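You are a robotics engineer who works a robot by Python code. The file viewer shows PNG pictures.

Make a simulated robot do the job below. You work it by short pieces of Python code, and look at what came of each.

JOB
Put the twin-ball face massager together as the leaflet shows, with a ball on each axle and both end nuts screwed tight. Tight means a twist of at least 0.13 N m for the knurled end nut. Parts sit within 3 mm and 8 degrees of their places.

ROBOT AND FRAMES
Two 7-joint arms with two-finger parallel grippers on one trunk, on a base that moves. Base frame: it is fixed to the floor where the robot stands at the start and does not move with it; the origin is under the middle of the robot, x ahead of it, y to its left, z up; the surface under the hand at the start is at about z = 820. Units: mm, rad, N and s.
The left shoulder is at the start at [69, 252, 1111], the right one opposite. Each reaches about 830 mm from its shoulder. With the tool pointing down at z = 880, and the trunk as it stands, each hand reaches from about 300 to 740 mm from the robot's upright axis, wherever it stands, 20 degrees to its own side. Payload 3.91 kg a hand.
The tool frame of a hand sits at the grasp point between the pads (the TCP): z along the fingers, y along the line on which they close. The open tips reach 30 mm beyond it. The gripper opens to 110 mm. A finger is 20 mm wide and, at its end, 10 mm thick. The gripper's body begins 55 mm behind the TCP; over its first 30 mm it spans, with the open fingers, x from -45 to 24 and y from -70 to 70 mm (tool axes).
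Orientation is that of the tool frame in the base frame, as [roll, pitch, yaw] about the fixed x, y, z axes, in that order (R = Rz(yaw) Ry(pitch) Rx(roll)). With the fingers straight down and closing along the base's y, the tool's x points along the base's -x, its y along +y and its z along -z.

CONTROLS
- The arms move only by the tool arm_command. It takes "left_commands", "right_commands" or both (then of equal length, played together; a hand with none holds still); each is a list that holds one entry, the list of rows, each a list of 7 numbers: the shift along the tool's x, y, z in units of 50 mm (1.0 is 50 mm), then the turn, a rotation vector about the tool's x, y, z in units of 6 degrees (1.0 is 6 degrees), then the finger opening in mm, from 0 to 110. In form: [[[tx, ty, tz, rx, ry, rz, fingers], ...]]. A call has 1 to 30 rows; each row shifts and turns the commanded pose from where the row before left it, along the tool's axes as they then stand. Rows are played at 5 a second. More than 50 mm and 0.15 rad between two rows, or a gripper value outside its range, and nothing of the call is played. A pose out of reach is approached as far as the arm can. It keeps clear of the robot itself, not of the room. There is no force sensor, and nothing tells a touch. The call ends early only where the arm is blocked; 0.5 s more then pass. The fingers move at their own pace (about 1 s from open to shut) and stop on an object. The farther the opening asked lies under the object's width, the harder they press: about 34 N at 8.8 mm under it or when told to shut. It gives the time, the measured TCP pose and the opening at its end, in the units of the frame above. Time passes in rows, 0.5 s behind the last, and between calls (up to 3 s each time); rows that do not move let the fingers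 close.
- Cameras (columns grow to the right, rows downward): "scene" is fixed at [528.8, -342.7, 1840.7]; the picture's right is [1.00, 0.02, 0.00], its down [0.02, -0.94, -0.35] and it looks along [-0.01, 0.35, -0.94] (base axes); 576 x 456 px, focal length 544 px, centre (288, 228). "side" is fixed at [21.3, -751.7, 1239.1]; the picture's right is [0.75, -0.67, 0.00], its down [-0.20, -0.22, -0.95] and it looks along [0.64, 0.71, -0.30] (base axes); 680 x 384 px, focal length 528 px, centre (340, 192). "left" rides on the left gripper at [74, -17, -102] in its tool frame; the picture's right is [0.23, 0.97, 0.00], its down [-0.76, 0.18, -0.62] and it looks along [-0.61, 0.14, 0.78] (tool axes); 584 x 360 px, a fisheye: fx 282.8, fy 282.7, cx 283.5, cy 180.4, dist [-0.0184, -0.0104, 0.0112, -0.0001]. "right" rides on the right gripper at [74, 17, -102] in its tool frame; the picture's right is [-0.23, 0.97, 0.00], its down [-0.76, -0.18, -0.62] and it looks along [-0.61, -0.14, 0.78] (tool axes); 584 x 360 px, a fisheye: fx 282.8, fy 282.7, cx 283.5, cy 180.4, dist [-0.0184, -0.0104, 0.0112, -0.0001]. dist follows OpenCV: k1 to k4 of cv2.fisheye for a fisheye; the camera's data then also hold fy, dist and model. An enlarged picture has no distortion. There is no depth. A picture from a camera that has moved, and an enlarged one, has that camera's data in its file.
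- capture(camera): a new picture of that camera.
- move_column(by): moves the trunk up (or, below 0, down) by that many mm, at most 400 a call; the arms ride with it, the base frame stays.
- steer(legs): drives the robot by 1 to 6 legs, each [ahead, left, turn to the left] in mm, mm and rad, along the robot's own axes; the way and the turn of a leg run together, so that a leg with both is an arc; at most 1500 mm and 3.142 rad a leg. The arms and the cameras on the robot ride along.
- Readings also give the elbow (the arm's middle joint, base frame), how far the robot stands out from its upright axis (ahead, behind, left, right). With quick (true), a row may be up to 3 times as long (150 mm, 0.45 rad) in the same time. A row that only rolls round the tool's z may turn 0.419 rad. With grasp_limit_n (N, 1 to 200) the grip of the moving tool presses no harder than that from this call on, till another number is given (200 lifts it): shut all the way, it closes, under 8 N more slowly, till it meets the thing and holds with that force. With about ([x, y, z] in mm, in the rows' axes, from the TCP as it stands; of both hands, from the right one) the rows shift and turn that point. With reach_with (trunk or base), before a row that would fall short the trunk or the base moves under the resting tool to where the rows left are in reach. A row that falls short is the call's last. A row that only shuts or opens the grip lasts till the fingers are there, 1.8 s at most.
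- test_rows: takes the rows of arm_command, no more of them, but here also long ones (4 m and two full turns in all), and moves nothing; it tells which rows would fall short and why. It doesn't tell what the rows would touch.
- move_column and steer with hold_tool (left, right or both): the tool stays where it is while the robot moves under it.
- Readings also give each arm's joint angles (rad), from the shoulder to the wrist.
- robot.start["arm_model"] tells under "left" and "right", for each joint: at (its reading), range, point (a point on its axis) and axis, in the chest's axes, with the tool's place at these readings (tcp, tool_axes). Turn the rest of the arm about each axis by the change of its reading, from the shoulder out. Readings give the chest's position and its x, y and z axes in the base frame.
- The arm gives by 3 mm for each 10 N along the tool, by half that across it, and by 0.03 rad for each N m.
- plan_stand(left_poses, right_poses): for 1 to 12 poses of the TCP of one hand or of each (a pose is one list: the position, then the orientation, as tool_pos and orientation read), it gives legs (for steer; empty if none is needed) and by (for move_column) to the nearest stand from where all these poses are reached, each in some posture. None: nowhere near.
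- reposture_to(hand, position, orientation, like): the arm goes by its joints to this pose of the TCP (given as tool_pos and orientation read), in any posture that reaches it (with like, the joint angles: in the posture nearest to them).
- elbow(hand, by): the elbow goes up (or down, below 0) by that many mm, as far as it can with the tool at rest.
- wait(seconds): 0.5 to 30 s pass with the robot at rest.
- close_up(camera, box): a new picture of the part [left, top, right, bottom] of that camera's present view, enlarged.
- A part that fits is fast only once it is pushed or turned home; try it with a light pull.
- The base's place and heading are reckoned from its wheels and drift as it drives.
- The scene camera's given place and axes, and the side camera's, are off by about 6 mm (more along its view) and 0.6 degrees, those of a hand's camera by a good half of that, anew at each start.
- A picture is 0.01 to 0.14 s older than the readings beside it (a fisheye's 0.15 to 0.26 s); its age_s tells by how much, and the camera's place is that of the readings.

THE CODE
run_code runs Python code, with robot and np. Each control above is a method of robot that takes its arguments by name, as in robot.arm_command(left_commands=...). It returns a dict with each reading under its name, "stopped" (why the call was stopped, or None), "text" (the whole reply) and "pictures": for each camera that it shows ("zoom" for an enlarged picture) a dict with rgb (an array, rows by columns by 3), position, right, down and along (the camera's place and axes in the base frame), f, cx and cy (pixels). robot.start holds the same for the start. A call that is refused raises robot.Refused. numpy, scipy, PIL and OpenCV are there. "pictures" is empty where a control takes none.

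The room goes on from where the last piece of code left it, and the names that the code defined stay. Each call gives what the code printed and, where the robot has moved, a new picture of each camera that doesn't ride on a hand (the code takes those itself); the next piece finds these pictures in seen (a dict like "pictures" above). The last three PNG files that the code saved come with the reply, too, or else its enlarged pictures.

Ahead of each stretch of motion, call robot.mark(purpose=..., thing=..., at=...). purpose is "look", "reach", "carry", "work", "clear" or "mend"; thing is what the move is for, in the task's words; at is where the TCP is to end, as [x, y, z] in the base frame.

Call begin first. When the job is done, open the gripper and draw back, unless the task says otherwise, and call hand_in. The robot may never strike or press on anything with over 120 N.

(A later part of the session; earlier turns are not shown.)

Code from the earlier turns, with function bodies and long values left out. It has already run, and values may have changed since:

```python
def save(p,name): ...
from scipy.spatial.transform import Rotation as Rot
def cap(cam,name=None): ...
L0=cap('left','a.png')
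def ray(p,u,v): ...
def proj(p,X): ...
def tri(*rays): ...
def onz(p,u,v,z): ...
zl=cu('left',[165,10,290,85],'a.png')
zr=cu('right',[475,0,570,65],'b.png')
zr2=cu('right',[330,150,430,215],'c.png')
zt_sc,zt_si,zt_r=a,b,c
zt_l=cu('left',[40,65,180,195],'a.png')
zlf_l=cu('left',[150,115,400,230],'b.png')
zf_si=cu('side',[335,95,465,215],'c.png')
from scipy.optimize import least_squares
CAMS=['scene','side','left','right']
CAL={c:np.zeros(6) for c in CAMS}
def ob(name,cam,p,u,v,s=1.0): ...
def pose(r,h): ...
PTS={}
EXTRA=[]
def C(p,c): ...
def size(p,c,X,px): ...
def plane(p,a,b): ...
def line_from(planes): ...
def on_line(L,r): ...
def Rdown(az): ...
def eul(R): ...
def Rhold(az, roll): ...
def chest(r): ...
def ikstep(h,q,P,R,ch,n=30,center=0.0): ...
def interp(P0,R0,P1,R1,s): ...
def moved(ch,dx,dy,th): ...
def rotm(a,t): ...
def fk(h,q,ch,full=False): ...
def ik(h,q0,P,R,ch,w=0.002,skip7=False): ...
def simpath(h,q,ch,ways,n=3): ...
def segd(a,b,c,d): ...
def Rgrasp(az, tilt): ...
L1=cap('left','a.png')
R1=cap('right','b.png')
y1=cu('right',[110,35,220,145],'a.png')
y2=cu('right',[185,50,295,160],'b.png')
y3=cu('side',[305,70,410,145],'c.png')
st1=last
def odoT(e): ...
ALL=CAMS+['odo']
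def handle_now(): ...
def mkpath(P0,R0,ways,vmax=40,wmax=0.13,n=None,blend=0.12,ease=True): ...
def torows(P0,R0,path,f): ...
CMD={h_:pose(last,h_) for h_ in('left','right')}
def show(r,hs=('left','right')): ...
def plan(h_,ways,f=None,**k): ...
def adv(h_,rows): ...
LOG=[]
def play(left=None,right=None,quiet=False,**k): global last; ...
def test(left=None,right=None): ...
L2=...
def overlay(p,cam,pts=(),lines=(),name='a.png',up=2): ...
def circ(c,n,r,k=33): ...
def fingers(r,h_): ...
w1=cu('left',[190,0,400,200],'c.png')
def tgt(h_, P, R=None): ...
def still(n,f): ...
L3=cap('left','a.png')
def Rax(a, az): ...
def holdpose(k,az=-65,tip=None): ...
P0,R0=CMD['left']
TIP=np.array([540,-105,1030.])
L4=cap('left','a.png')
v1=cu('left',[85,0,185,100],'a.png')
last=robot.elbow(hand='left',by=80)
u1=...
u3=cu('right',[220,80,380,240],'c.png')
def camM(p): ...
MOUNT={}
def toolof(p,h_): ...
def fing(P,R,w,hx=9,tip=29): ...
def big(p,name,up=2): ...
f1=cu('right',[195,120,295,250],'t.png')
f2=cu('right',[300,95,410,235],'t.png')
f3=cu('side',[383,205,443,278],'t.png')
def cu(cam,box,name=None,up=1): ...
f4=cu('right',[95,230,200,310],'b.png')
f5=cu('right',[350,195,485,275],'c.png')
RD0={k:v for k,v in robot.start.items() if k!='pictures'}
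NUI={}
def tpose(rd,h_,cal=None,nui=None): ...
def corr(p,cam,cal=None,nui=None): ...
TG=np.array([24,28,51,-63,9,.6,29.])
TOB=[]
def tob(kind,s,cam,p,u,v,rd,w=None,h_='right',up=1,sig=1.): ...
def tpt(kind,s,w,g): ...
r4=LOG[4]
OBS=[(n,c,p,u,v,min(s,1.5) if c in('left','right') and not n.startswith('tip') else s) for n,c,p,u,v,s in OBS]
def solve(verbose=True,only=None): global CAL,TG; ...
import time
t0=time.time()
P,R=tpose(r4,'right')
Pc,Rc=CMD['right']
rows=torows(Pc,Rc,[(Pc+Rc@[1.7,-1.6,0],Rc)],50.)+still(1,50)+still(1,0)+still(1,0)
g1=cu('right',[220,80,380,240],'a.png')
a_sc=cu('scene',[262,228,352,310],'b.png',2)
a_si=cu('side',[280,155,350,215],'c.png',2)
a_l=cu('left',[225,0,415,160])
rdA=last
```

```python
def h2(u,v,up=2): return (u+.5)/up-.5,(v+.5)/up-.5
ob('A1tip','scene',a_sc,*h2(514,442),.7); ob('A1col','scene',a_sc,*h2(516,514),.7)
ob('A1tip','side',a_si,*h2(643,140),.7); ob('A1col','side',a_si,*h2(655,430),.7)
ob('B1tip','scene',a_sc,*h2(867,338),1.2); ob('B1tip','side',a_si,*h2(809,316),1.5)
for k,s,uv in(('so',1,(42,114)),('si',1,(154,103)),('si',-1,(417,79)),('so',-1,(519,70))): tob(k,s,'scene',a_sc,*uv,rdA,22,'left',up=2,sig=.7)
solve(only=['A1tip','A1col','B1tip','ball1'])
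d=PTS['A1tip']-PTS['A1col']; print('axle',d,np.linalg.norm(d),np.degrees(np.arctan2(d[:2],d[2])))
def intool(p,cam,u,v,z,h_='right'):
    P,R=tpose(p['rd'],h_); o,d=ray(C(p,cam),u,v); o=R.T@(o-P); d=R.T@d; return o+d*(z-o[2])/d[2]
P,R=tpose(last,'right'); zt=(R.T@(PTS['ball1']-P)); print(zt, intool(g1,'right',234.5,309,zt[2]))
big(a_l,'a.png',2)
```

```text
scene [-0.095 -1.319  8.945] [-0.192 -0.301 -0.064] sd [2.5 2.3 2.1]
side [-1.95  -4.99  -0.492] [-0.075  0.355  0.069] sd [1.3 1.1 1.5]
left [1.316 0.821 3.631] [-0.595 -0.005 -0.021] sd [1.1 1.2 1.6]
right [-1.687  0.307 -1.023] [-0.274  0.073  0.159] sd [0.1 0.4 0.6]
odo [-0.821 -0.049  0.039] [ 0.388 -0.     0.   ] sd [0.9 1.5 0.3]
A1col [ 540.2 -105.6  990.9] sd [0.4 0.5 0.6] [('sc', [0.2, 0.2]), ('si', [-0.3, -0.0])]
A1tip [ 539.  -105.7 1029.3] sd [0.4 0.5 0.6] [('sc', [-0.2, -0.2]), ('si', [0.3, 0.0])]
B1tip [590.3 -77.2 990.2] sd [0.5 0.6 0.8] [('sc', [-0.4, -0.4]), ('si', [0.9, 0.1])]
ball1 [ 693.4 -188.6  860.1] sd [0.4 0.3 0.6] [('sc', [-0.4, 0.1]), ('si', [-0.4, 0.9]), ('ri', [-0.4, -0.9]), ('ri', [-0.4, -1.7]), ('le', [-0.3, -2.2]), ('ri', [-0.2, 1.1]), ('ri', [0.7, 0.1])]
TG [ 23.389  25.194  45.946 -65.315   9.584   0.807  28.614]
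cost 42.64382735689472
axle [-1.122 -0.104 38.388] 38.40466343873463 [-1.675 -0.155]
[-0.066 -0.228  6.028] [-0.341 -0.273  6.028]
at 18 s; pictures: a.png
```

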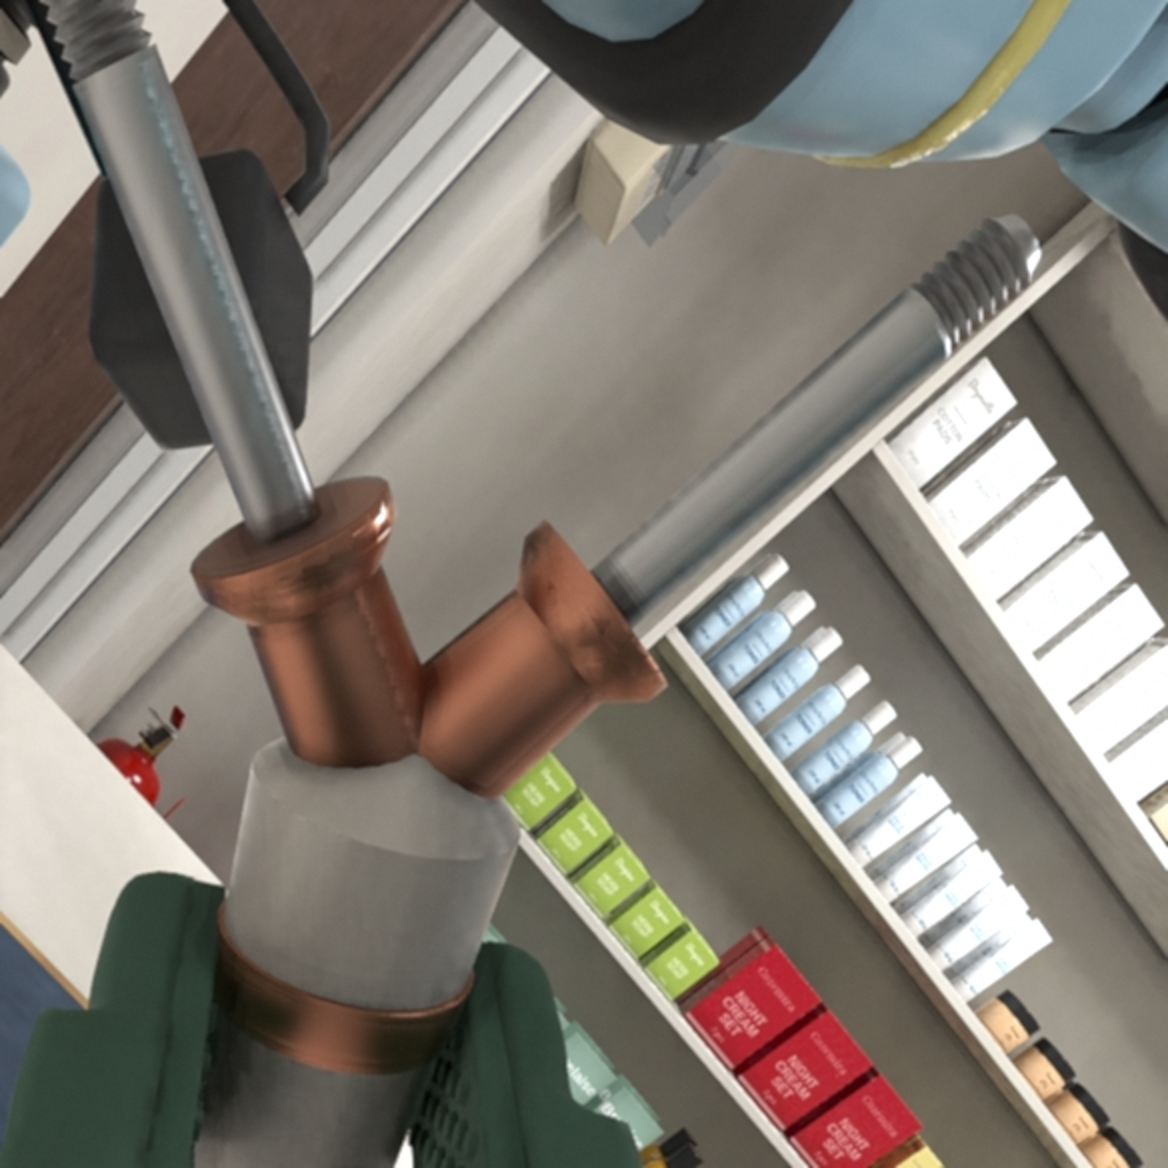

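```python
ob('A1tip','left',a_l,*h2(1022,235),2); ob('A1col','left',a_l,*h2(605,603),2)
solve(only=['A1tip','A1col'])
axA=PTS['A1tip']-PTS['A1col']; axA/=np.linalg.norm(axA); print(np.degrees(np.arctan2(axA[:2],axA[2])))
def Ralong(ax,az):
    z=-np.array(ax)/np.linalg.norm(ax); x=np.array([np.cos(np.radians(az)),np.sin(np.radians(az)),0]); x-=z*(x@z); x/=np.linalg.norm(x)
    return np.stack([x,np.cross(z,x),z],1)
ballT=np.array([-0.3,-0.27,6.0+30.3])
Rr=Ralong(axA,185); Ph=PTS['A1tip']+axA*12-Rr@ballT
Pc,Rc=CMD['right']
ways=[(Pc+[0,0,50],Rc),([640,-160,1050],Rr),(Ph+[25,-14,12],Rr),(Ph,Rr)]
rows=plan('right',ways,f=0,vmax=35,blend=.1); print(len(rows),Ph)
r=test(right=rows)
if 'every row' in r['text']:
    robot.mark(purpose="carry",thing="ball",at=(Ph-axA*48).round(0).tolist())
    play(right=rows)
    g2=cu('right',[220,60,380,220],'a.png',2); s2=cu('side',[280,130,350,200],'b.png',2)
```

```text
scene [-0.45  -1.059  8.984] [-0.176 -0.284 -0.096] sd [2.4 2.2 2.1]
side [-1.741 -4.889 -0.394] [-0.07   0.338  0.052] sd [1.2 1.1 1.5]
left [1.102 0.078 2.674] [-0.681  0.076 -0.072] sd [0.8 0.7 0.9]
right [-1.69   0.286 -0.974] [-0.284  0.079  0.156] sd [0.1 0.4 0.6]
odo [-0.688  0.209  0.026] [ 0.359 -0.     0.   ] sd [0.9 1.5 0.3]
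A1col [ 540.1 -105.7  990.9] sd [0.4 0.5 0.6] [('sc', [0.1, 0.3]), ('si', [-0.3, -0.1]), ('le', [-0.7, -0.3])]
A1tip [ 539.  -105.8 1029.2] sd [0.4 0.5 0.6] [('sc', [-0.2, -0.2]), ('si', [0.3, 0.2]), ('le', [0.4, -0.4])]
TG [ 23.361  25.197  45.95  -65.269   9.567   0.799  28.622]
cost 43.59871166752523
[-1.645 -0.125]
11 [ 537.333 -105.614 1077.459]
every row is in reach
t 20.3 stopped None
  left [520.5 -96.7 944. ] [ 1.391 -0.968  0.585] w 22.4 dP [ 0.97 -0.34  0.88] dR [ 0.002  0.002 -0.   ] q [1.475, -0.07, -1.496, 1.484, 2.791, -0.204, 1.922] elb [237.7, 309.0, 924.8]
  right [ 536.4 -105.3 1078.1] [ 3.14   0.026 -3.055] w 33.9 dP [-0.93  0.31  0.64] dR [ 0.002  0.003 -0.001] q [0.278, 2.166, 0.539, 2.225, 2.157, -1.403, 1.332] elb [460.3, -405.5, 1298.8]
at 20 s; pictures: scene, side, a.png, b.png
```

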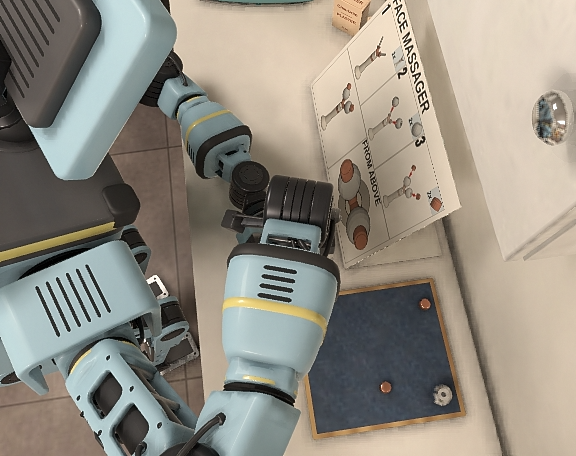

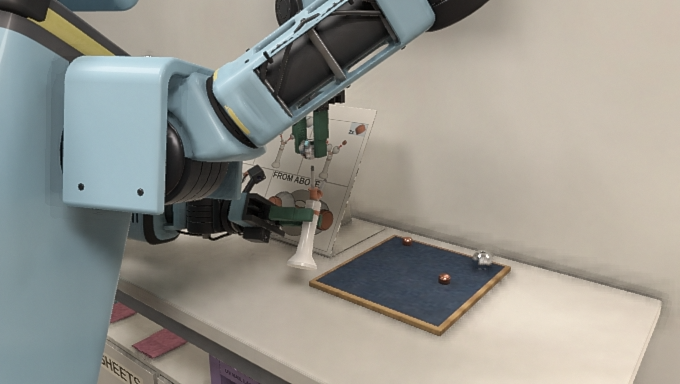

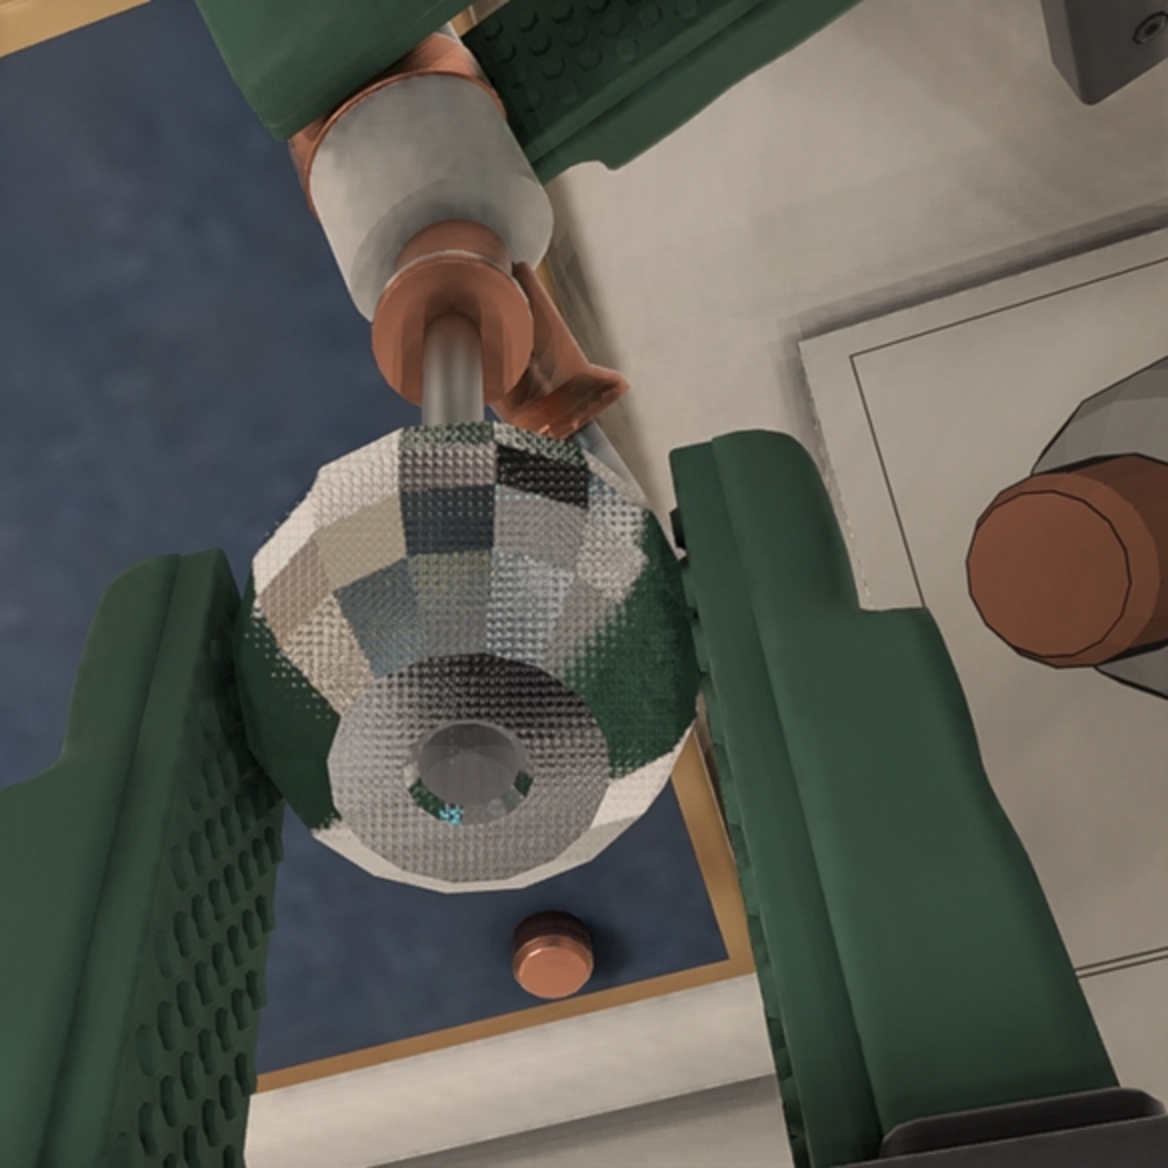

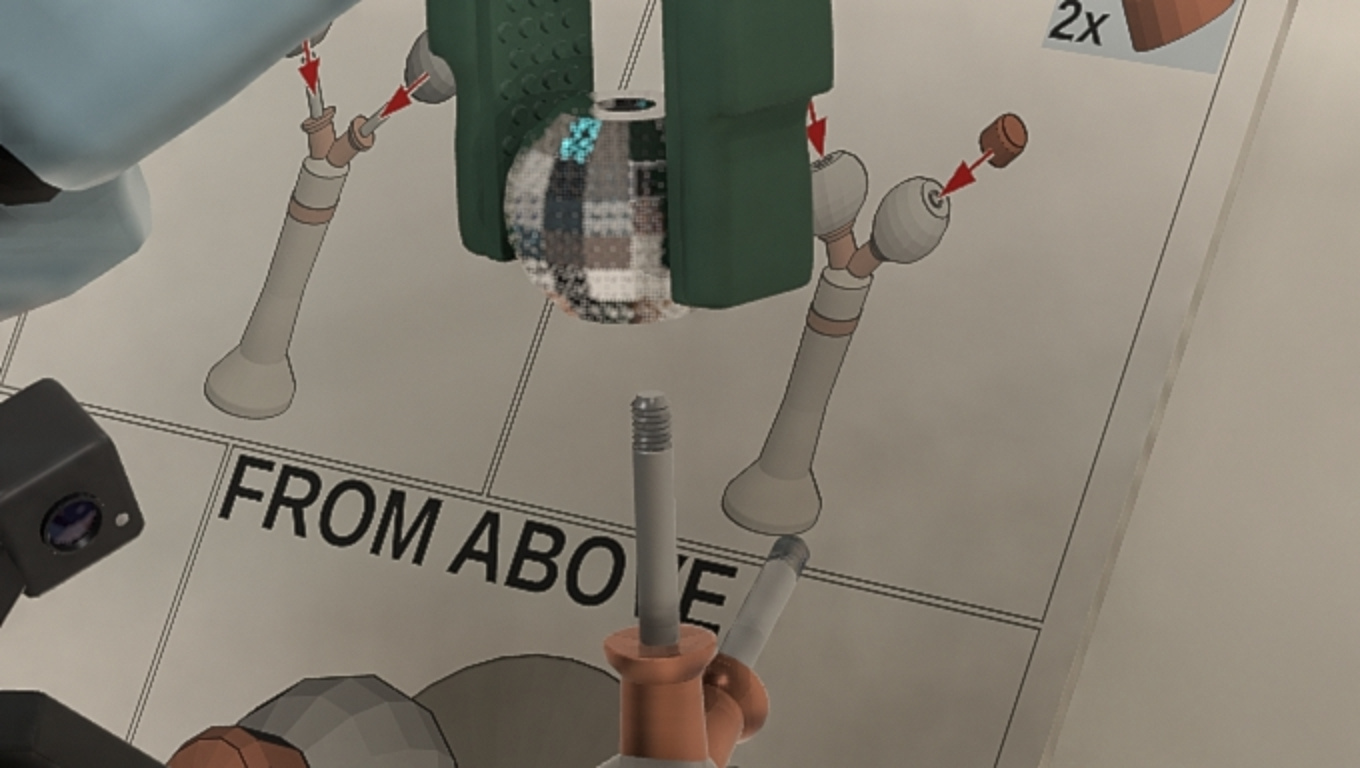

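```python
def T2(pa,ca,uva,pb,cb,uvb,up=2): return tri(ray(C(pa,ca),*h2(*uva,up)),ray(C(pb,cb),*h2(*uvb,up)))
bt,e1=T2(s2,'side',(626,104),g2,'right',(468,773)); col,e2=T2(s2,'side',(661,645),g2,'right',(452,330))
P,R=tpose(last,'right')
print('ball top',bt,e1,'in tool',R.T@(bt-P)); print('collar',col,e2,PTS['A1col'])
print('tip side',h2(650,396),proj(C(s2,'side'),col+axA*38.3),proj(C(s2,'side'),PTS['A1tip']))
tip=col+axA*38.3; bb=bt+R[:,2]*30.3
off=(tip-bb); off-=axA*(off@axA); print('offset',off,'gap',(bb-tip)@axA)
overlay(g2,'right',[bt,col],[circ(bt,R[:,2],4.6),circ(bt,R[:,2],9.8),circ(bt+R[:,2]*15.2,R[:,2],17.9),circ(col,axA,8.5),np.array([col,tip+axA*45])],'a.png')
overlay(s2,'side',[bt,col,tip,bb],[circ(bb,R[:,2],9.8),circ(bt,R[:,2],9.8),circ(bt+R[:,2]*15.2,R[:,2],17.9),circ(col,axA,8.5),np.array([col,tip+axA*45])],'b.png')
```

```text
ball top [ 536.164 -105.432 1073.017] [0.23, 0.23] in tool [ 0.379 -0.119  5.075]
collar [ 539.695 -106.582  990.719] [0.23, 0.23] [ 540.142 -105.669  990.869]
tip side (324.75, 197.75) [324.921 198.531] [324.144 197.076]
offset [ 1.256 -1.379  0.033] gap 13.763207808565436
at 20 s; pictures: a.png, b.png
```

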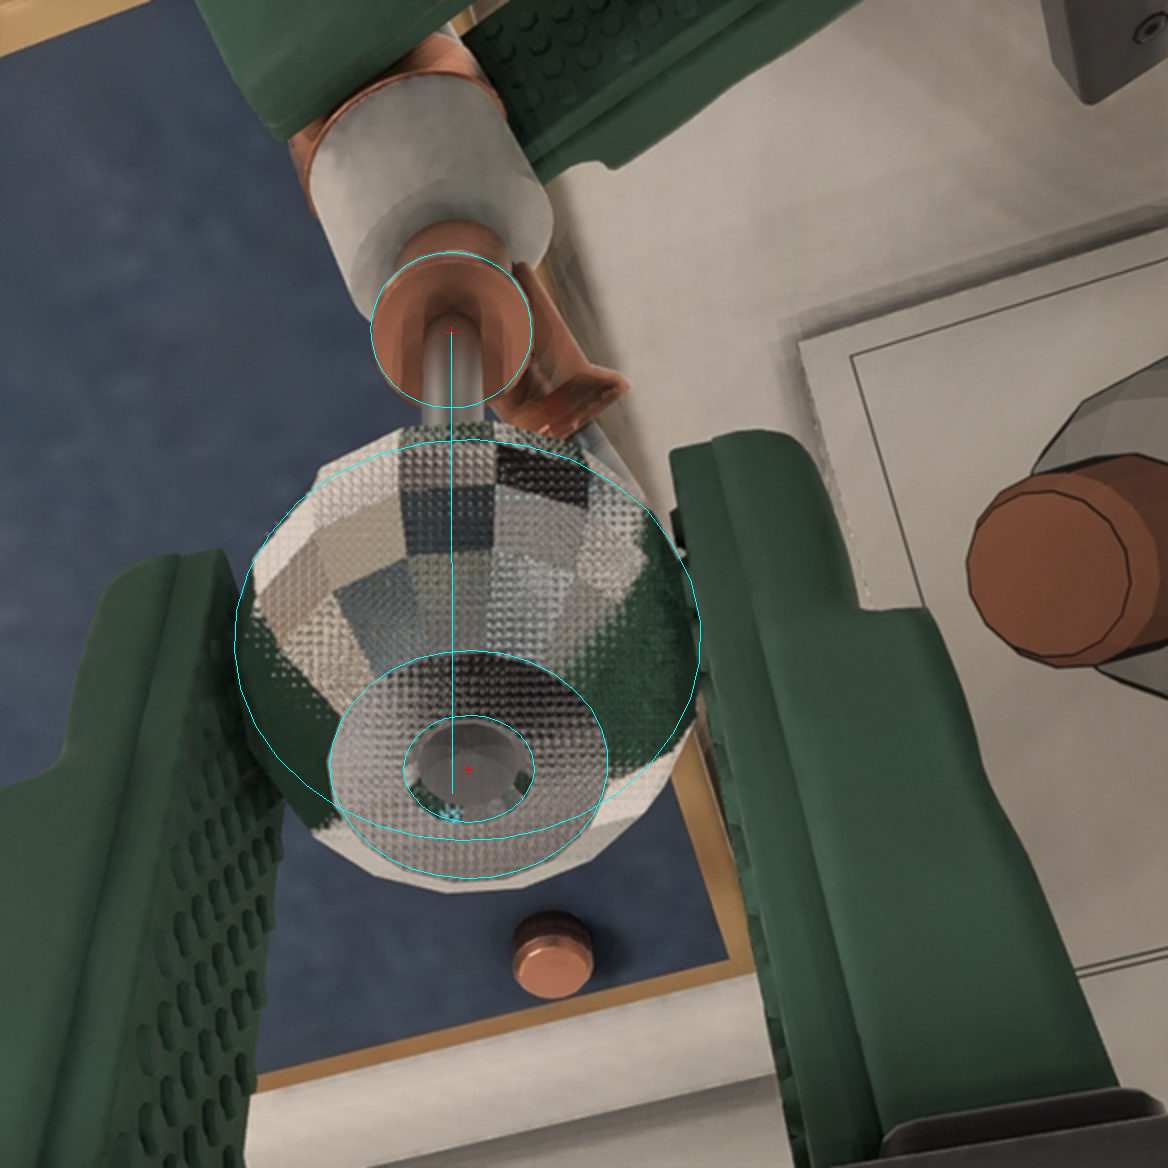

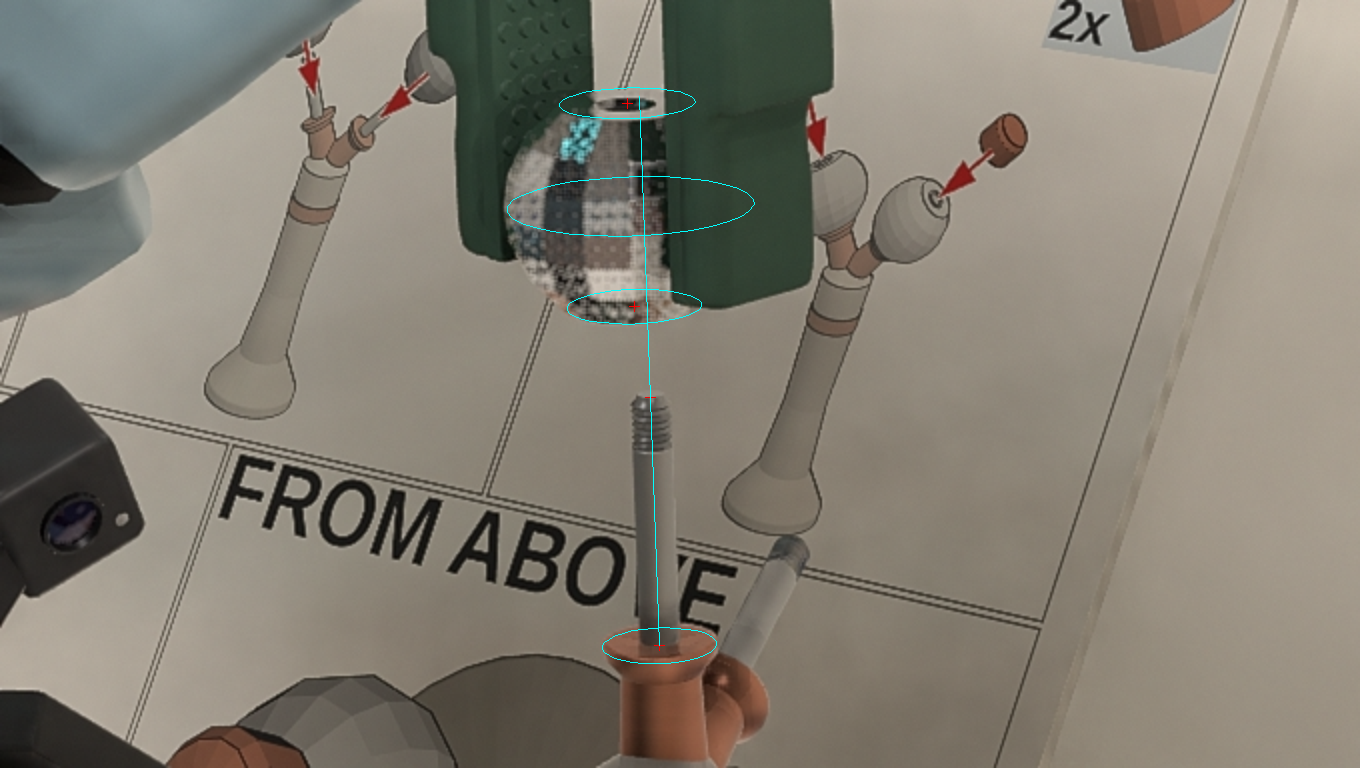

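```python
Pc,Rc=CMD['right']
play(right=plan('right',[(Pc+off-axA*12,Rc)],vmax=8))
g3=cu('right',[220,60,380,220]); s3=cu('side',[280,135,350,200])
def chk(g,s,ballT,col,ax):
    P,R=tpose(last,'right'); bt=P+R@ballT; bb=bt+R[:,2]*30.3; tip=col+ax*38.3
    o=tip-bb; print('pred offset',(o-ax*(o@ax)).round(2),'gap %.2f'%(-o@ax))
    overlay(g,'right',[bt,col],[circ(bt,R[:,2],9.8),circ(col,ax,8.5),np.array([col,tip+ax*35])],'a.png')
    overlay(s,'side',[bt,col,tip,bb],[circ(bb,R[:,2],9.8),circ(bt,R[:,2],9.8),circ(col,ax,8.5),np.array([col,tip+ax*35])],'b.png')
ballTop=np.array([0.379,-0.119,5.075]); colA=col
chk(g3,s3,ballTop,colA,axA)
```

```text
t 21.4 stopped None
  left [520.5 -96.6 943.9] [ 1.391 -0.968  0.585] w 22.4 dP [ 0.97 -0.24  0.78] dR [ 0.002  0.002 -0.   ] q [1.475, -0.07, -1.496, 1.484, 2.791, -0.206, 1.922] elb [237.7, 309.0, 924.8]
  right [ 538.1 -107.1 1064.7] [ 3.14   0.026 -3.055] w 33.9 dP [-0.83 -0.13 -0.8 ] dR [ 0.002  0.003 -0.001] q [0.262, 2.157, 0.522, 2.243, 2.128, -1.379, 1.339] elb [464.4, -403.3, 1294.6]
pred offset [-0.06  0.45 -0.  ] gap 0.32
at 21 s; pictures: scene, side, a.png, b.png
```

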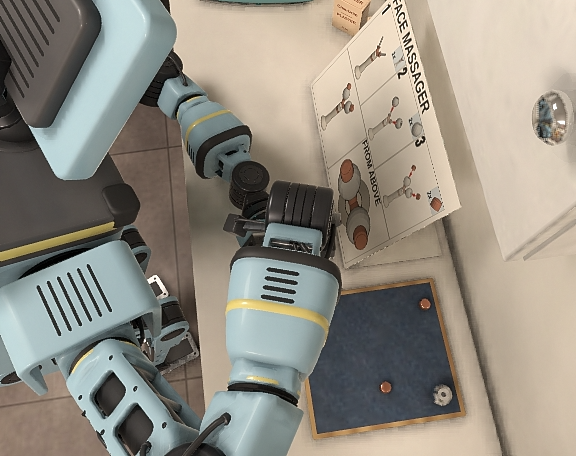

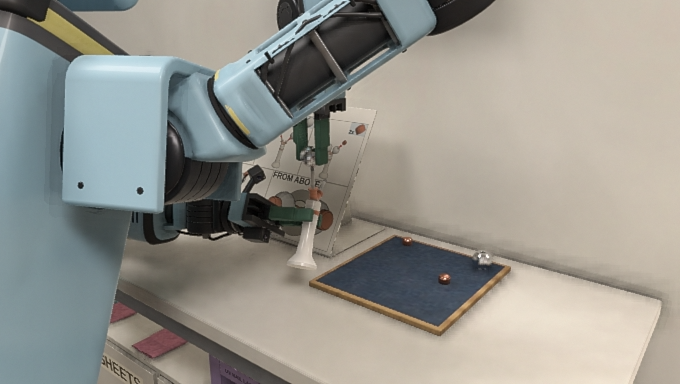

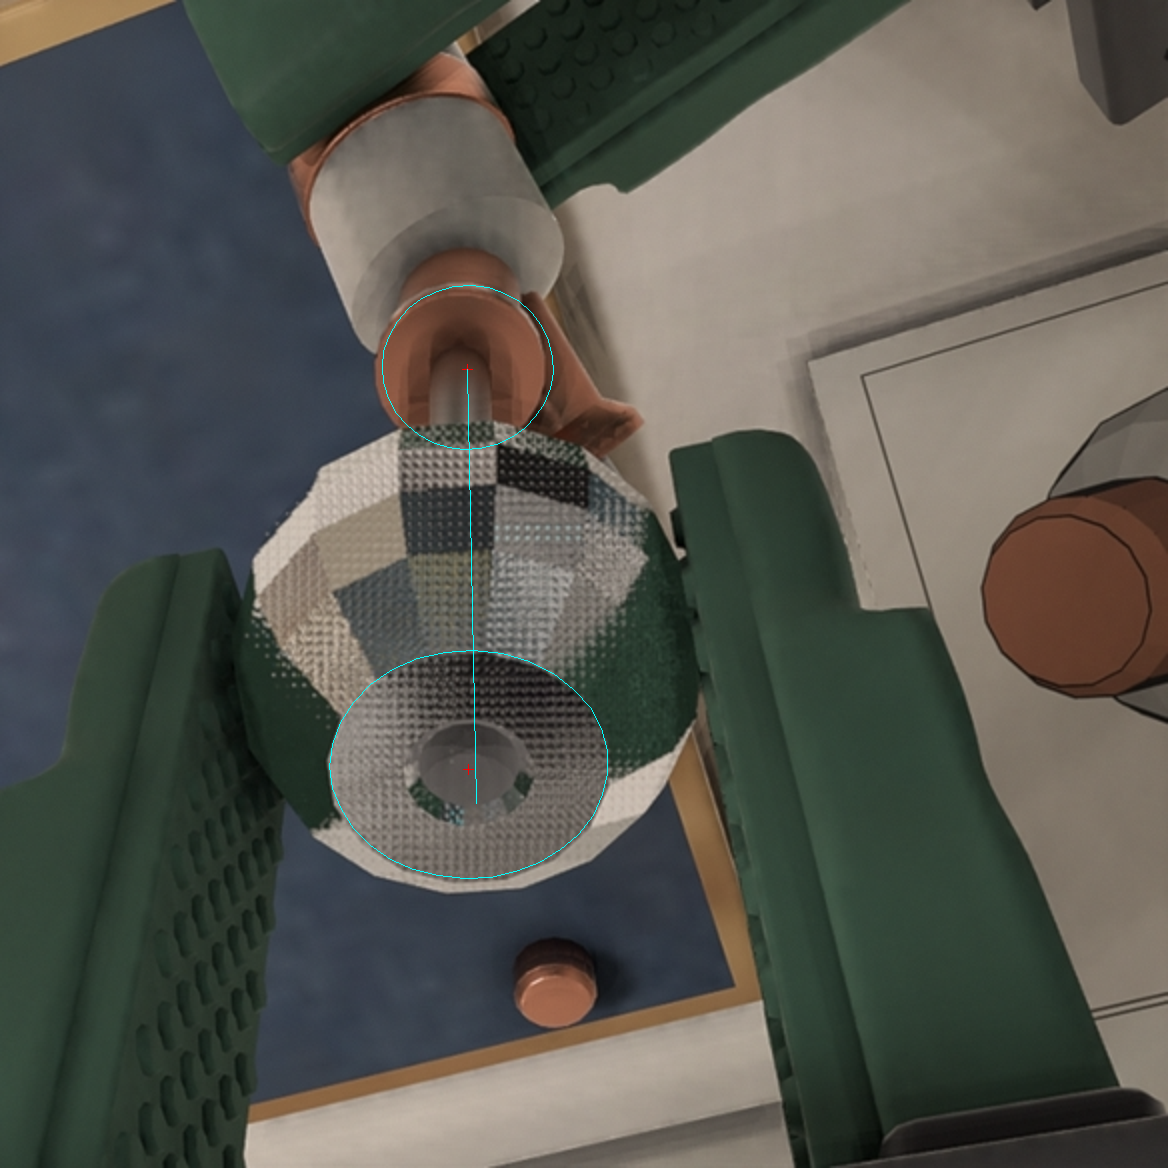

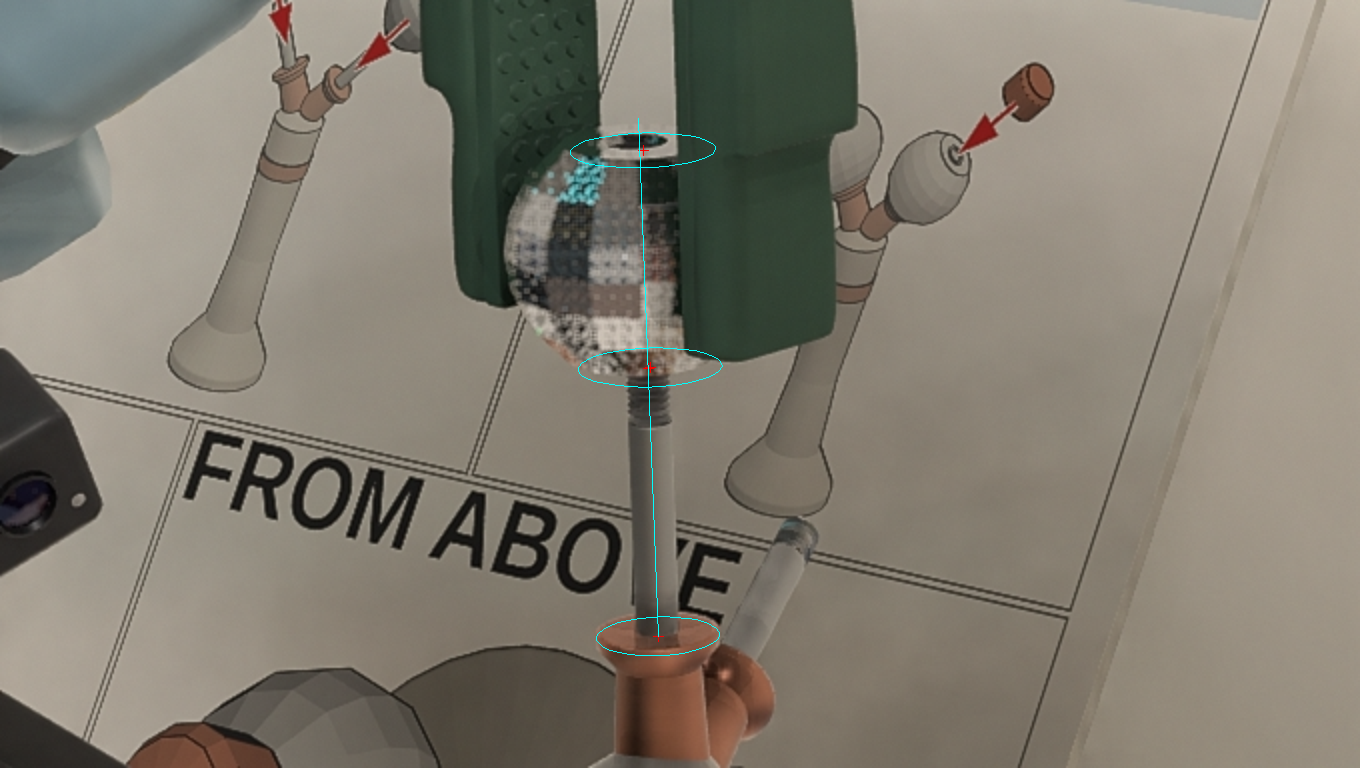

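```python
def dev(h_): return pose(last,h_)[0]-CMD[h_][0]
Pc,Rc=CMD['right']; l0=pose(last,'left')[0]
play(right=plan('right',[(Pc+[0,-.2,0]-axA*10,Rc)],vmax=5))
if dev('right')[2]<2.2 and pose(last,'left')[0][2]-l0[2]>-1.8:
    Pc,Rc=CMD['right']
    play(right=plan('right',[(Pc-axA*30,Rc)],vmax=8))
g4=cu('right',[220,60,380,220],'a.png'); s4=cu('side',[280,150,350,215],'b.png',2)
```

```text
t 22.5 stopped None
  left [520.5 -96.6 944. ] [ 1.391 -0.968  0.585] w 22.4 dP [ 0.97 -0.24  0.88] dR [ 0.002  0.002 -0.   ] q [1.475, -0.07, -1.496, 1.484, 2.791, -0.204, 1.922] elb [237.7, 309.0, 924.8]
  right [ 538.9 -105.8 1055.4] [ 3.14   0.026 -3.055] w 33.9 dP [-0.32  1.35 -0.1 ] dR [ 0.002  0.003 -0.001] q [0.248, 2.154, 0.51, 2.253, 2.105, -1.36, 1.346] elb [464.8, -402.6, 1292.9]
t 24.0 stopped None
  left [519.9 -96.3 943. ] [ 1.394 -0.967  0.582] w 22.4 dP [ 0.37  0.06 -0.12] dR [ 0.003  0.003 -0.001] q [1.475, -0.068, -1.497, 1.484, 2.791, -0.204, 1.923] elb [237.7, 309.0, 924.8]
  right [ 539.8 -105.9 1025.1] [ 3.14   0.026 -3.055] w 33.9 dP [-0.28  1.18 -0.41] dR [ 0.002  0.003 -0.001] q [0.195, 2.147, 0.473, 2.292, 2.032, -1.288, 1.375] elb [471.4, -401.3, 1286.4]
at 24 s; pictures: scene, side, a.png, b.png
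```

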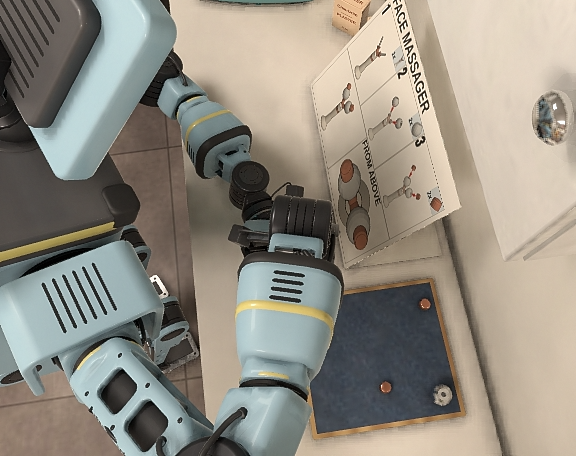

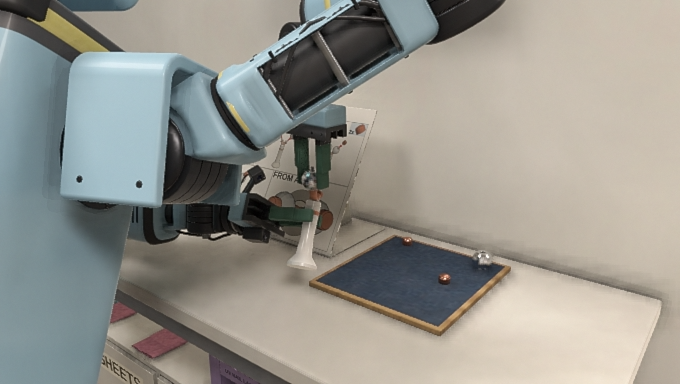

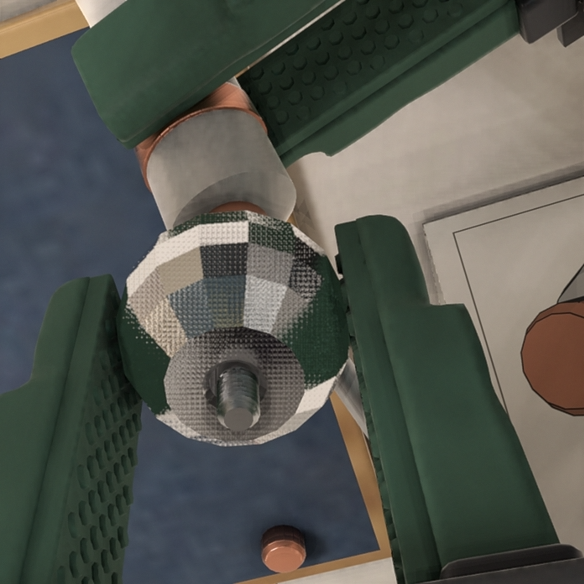

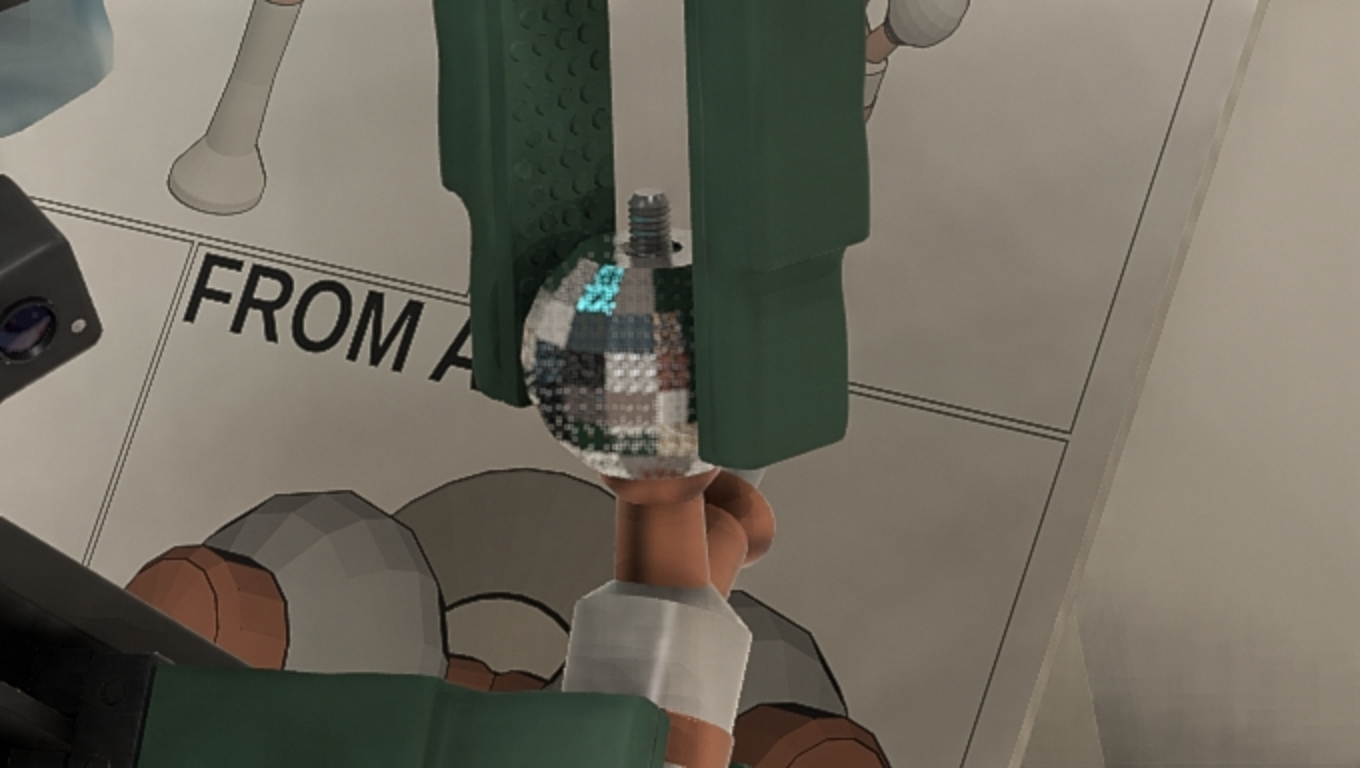

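```python
ob('B1col','scene',a_sc,*h2(655,473),1.5); ob('B1col','left',a_l,*h2(287,527),2); solve(verbose=False)
Pl,Rl=CMD['left']
tT={k:Rl.T@(PTS[k+'1tip']-Pl) for k in 'AB'}; cT={k:Rl.T@(PTS[k+'1col']-Pl) for k in 'AB'}
JT,res=tri(*[(cT[k],(tT[k]-cT[k])/np.linalg.norm(tT[k]-cT[k])) for k in 'AB'])
aT={k:(tT[k]-cT[k])/np.linalg.norm(tT[k]-cT[k]) for k in 'AB'}
print(tT,cT,JT,res,aT,np.degrees(np.arccos(aT['A']@aT['B'])),[np.linalg.norm(tT[k]-JT) for k in'AB'])
JT=tT['A']-62.5*aT['A']; aB=tT['B']-JT; print(np.linalg.norm(aB)); aB/=np.linalg.norm(aB); print(aB,np.degrees(np.arccos(aT['A']@aB))); aT['B']=(aB+aT['B'])/np.linalg.norm(aB+aT['B'])
def holdpose(k,az=-65,tip=None):
    R=Rax(aT[k],az); return (TIP if tip is None else tip)-R@tT[k],R
PB,RB=holdpose('B'); print(PB)
Pc,Rc=CMD['right']
robot.mark(purpose="clear",thing="ball",at=(Pc+axA*48).round(0).tolist())
up=torows(Pc,Rc,mkpath(Pc,Rc,[(Pc+axA*48,Rc)],vmax=25),56.)
rowsL=plan('left',[(PB,RB)],wmax=.13)
r=test(left=rowsL); print(len(rowsL))
play(right=still(1,56)+up)
```

```text
{'A': array([77.163, 35.601, 25.639]), 'B': array([ 78.156, -34.347,  17.379])} {'A': array([46.131, 13.364, 22.031]), 'B': array([ 46.538, -14.03 ,  18.961])} [26.192 -0.938 19.847] [0.13, 0.13] {'A': array([0.809, 0.58 , 0.094]), 'B': array([ 0.841, -0.54 , -0.042])} 68.71292791580842 [np.float64(62.981045977613654), np.float64(61.82709039414445)]
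61.65456591146285
[ 0.836 -0.547 -0.039] 69.1295555940684
[543.624 -80.4   946.502]
every row is in reach
11
t 25.6 stopped None
  left [519.7 -96.5 943.5] [ 1.391 -0.968  0.586] w 22.4 dP [ 0.17 -0.14  0.38] dR [0.002 0.002 0.001] q [1.475, -0.07, -1.496, 1.482, 2.791, -0.206, 1.922] elb [237.7, 309.0, 924.8]
  right [ 539.1 -106.6 1074.9] [ 3.14   0.026 -3.057] w 56.1 dP [0.4  0.58 1.41] dR [ 0.002  0.003 -0.003] q [0.278, 2.168, 0.525, 2.227, 2.15, -1.393, 1.326] elb [460.9, -403.7, 1299.8]
at 26 s; pictures: scene, side
```

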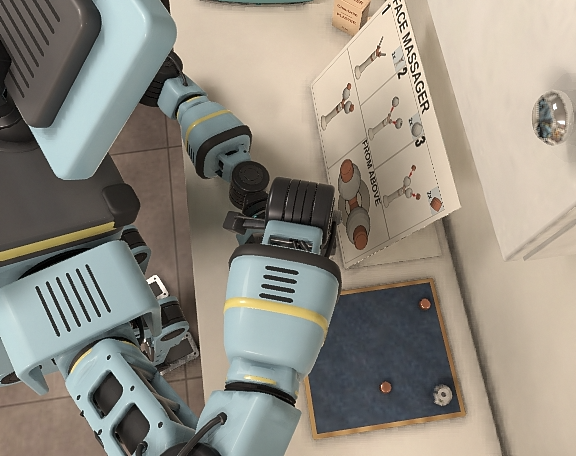

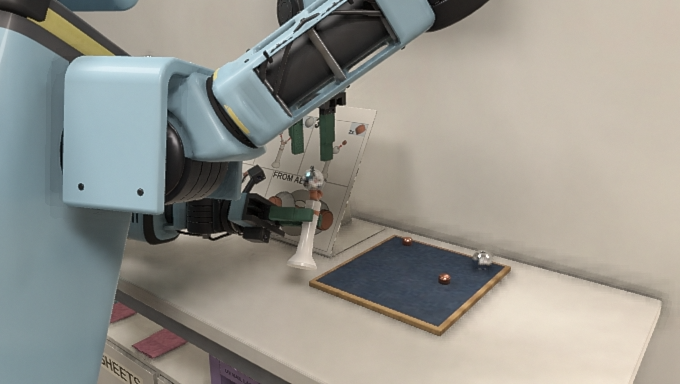

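```python
S0=C(robot.start['pictures']['scene'],'scene'); wl=[onz(S0,443,255,820),onz(S0,498,450,820)]; nw=np.array([.985,.174,0]); print([w@nw for w in wl],PTS['ball2']@nw,PTS['nut2']@nw)
b2=PTS['ball2'].copy(); Pb=b2+[0,0,5.3]
Pc,Rc=CMD['right']
rowsR=plan('right',[(Pc+[60,-50,0],Rc),(Pb+[0,0,55],Rdown(189))],f=54,vmax=35)
rowsL=still(3,0)+plan('left',[(PB,RB)],wmax=.13)
n=max(len(rowsL),len(rowsR)); print(len(rowsL),len(rowsR))
rowsR=plan('right',[(Pc+[60,-50,0],Rc),(Pb+[0,0,55],Rdown(189))],f=54,vmax=35,n=n)
r=test(left=rowsL,right=rowsR)
if 'every row' in r['text']:
    robot.mark(purpose="reach",thing="second ball",at=Pb.round(0).tolist())
    play(left=rowsL,right=rowsR)
    u5=cu('right',[220,40,380,200],'a.png',2)
    b_sc=cu('scene',[255,228,345,310],'b.png',2); b_si=cu('side',[275,155,345,215],'c.png',2); b_l=cu('left',[205,0,415,160]); rdB=last
    print(proj(C(u5,'right'),b2)*2+.5)
```

```text
[np.float64(801.89287794293), np.float64(812.3258692918349)] 731.0595567050815 739.5394076618084
14 12
every row is in reach
t 28.9 stopped None
  left [543.6 -80.3 946.9] [-1.642 -0.997 -2.649] w 22.4 dP [-0.02  0.1   0.4 ] dR [-0.003  0.001 -0.004] q [1.52, -0.077, -1.422, 1.442, 2.107, -0.298, 1.464] elb [248.3, 312.2, 939.9]
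  right [ 789.4 -273.9  919.9] [ 3.139  0.004 -2.985] w 55.2 dP [-1.17 -0.04 -0.45] dR [ 0.003 -0.004 -0.001] q [-0.276, 1.997, 0.405, 1.351, 1.974, -1.244, 0.38] elb [521.0, -400.7, 1196.7]
[465.193 602.428]
at 29 s; pictures: scene, side, a.png, b.png, c.png
```

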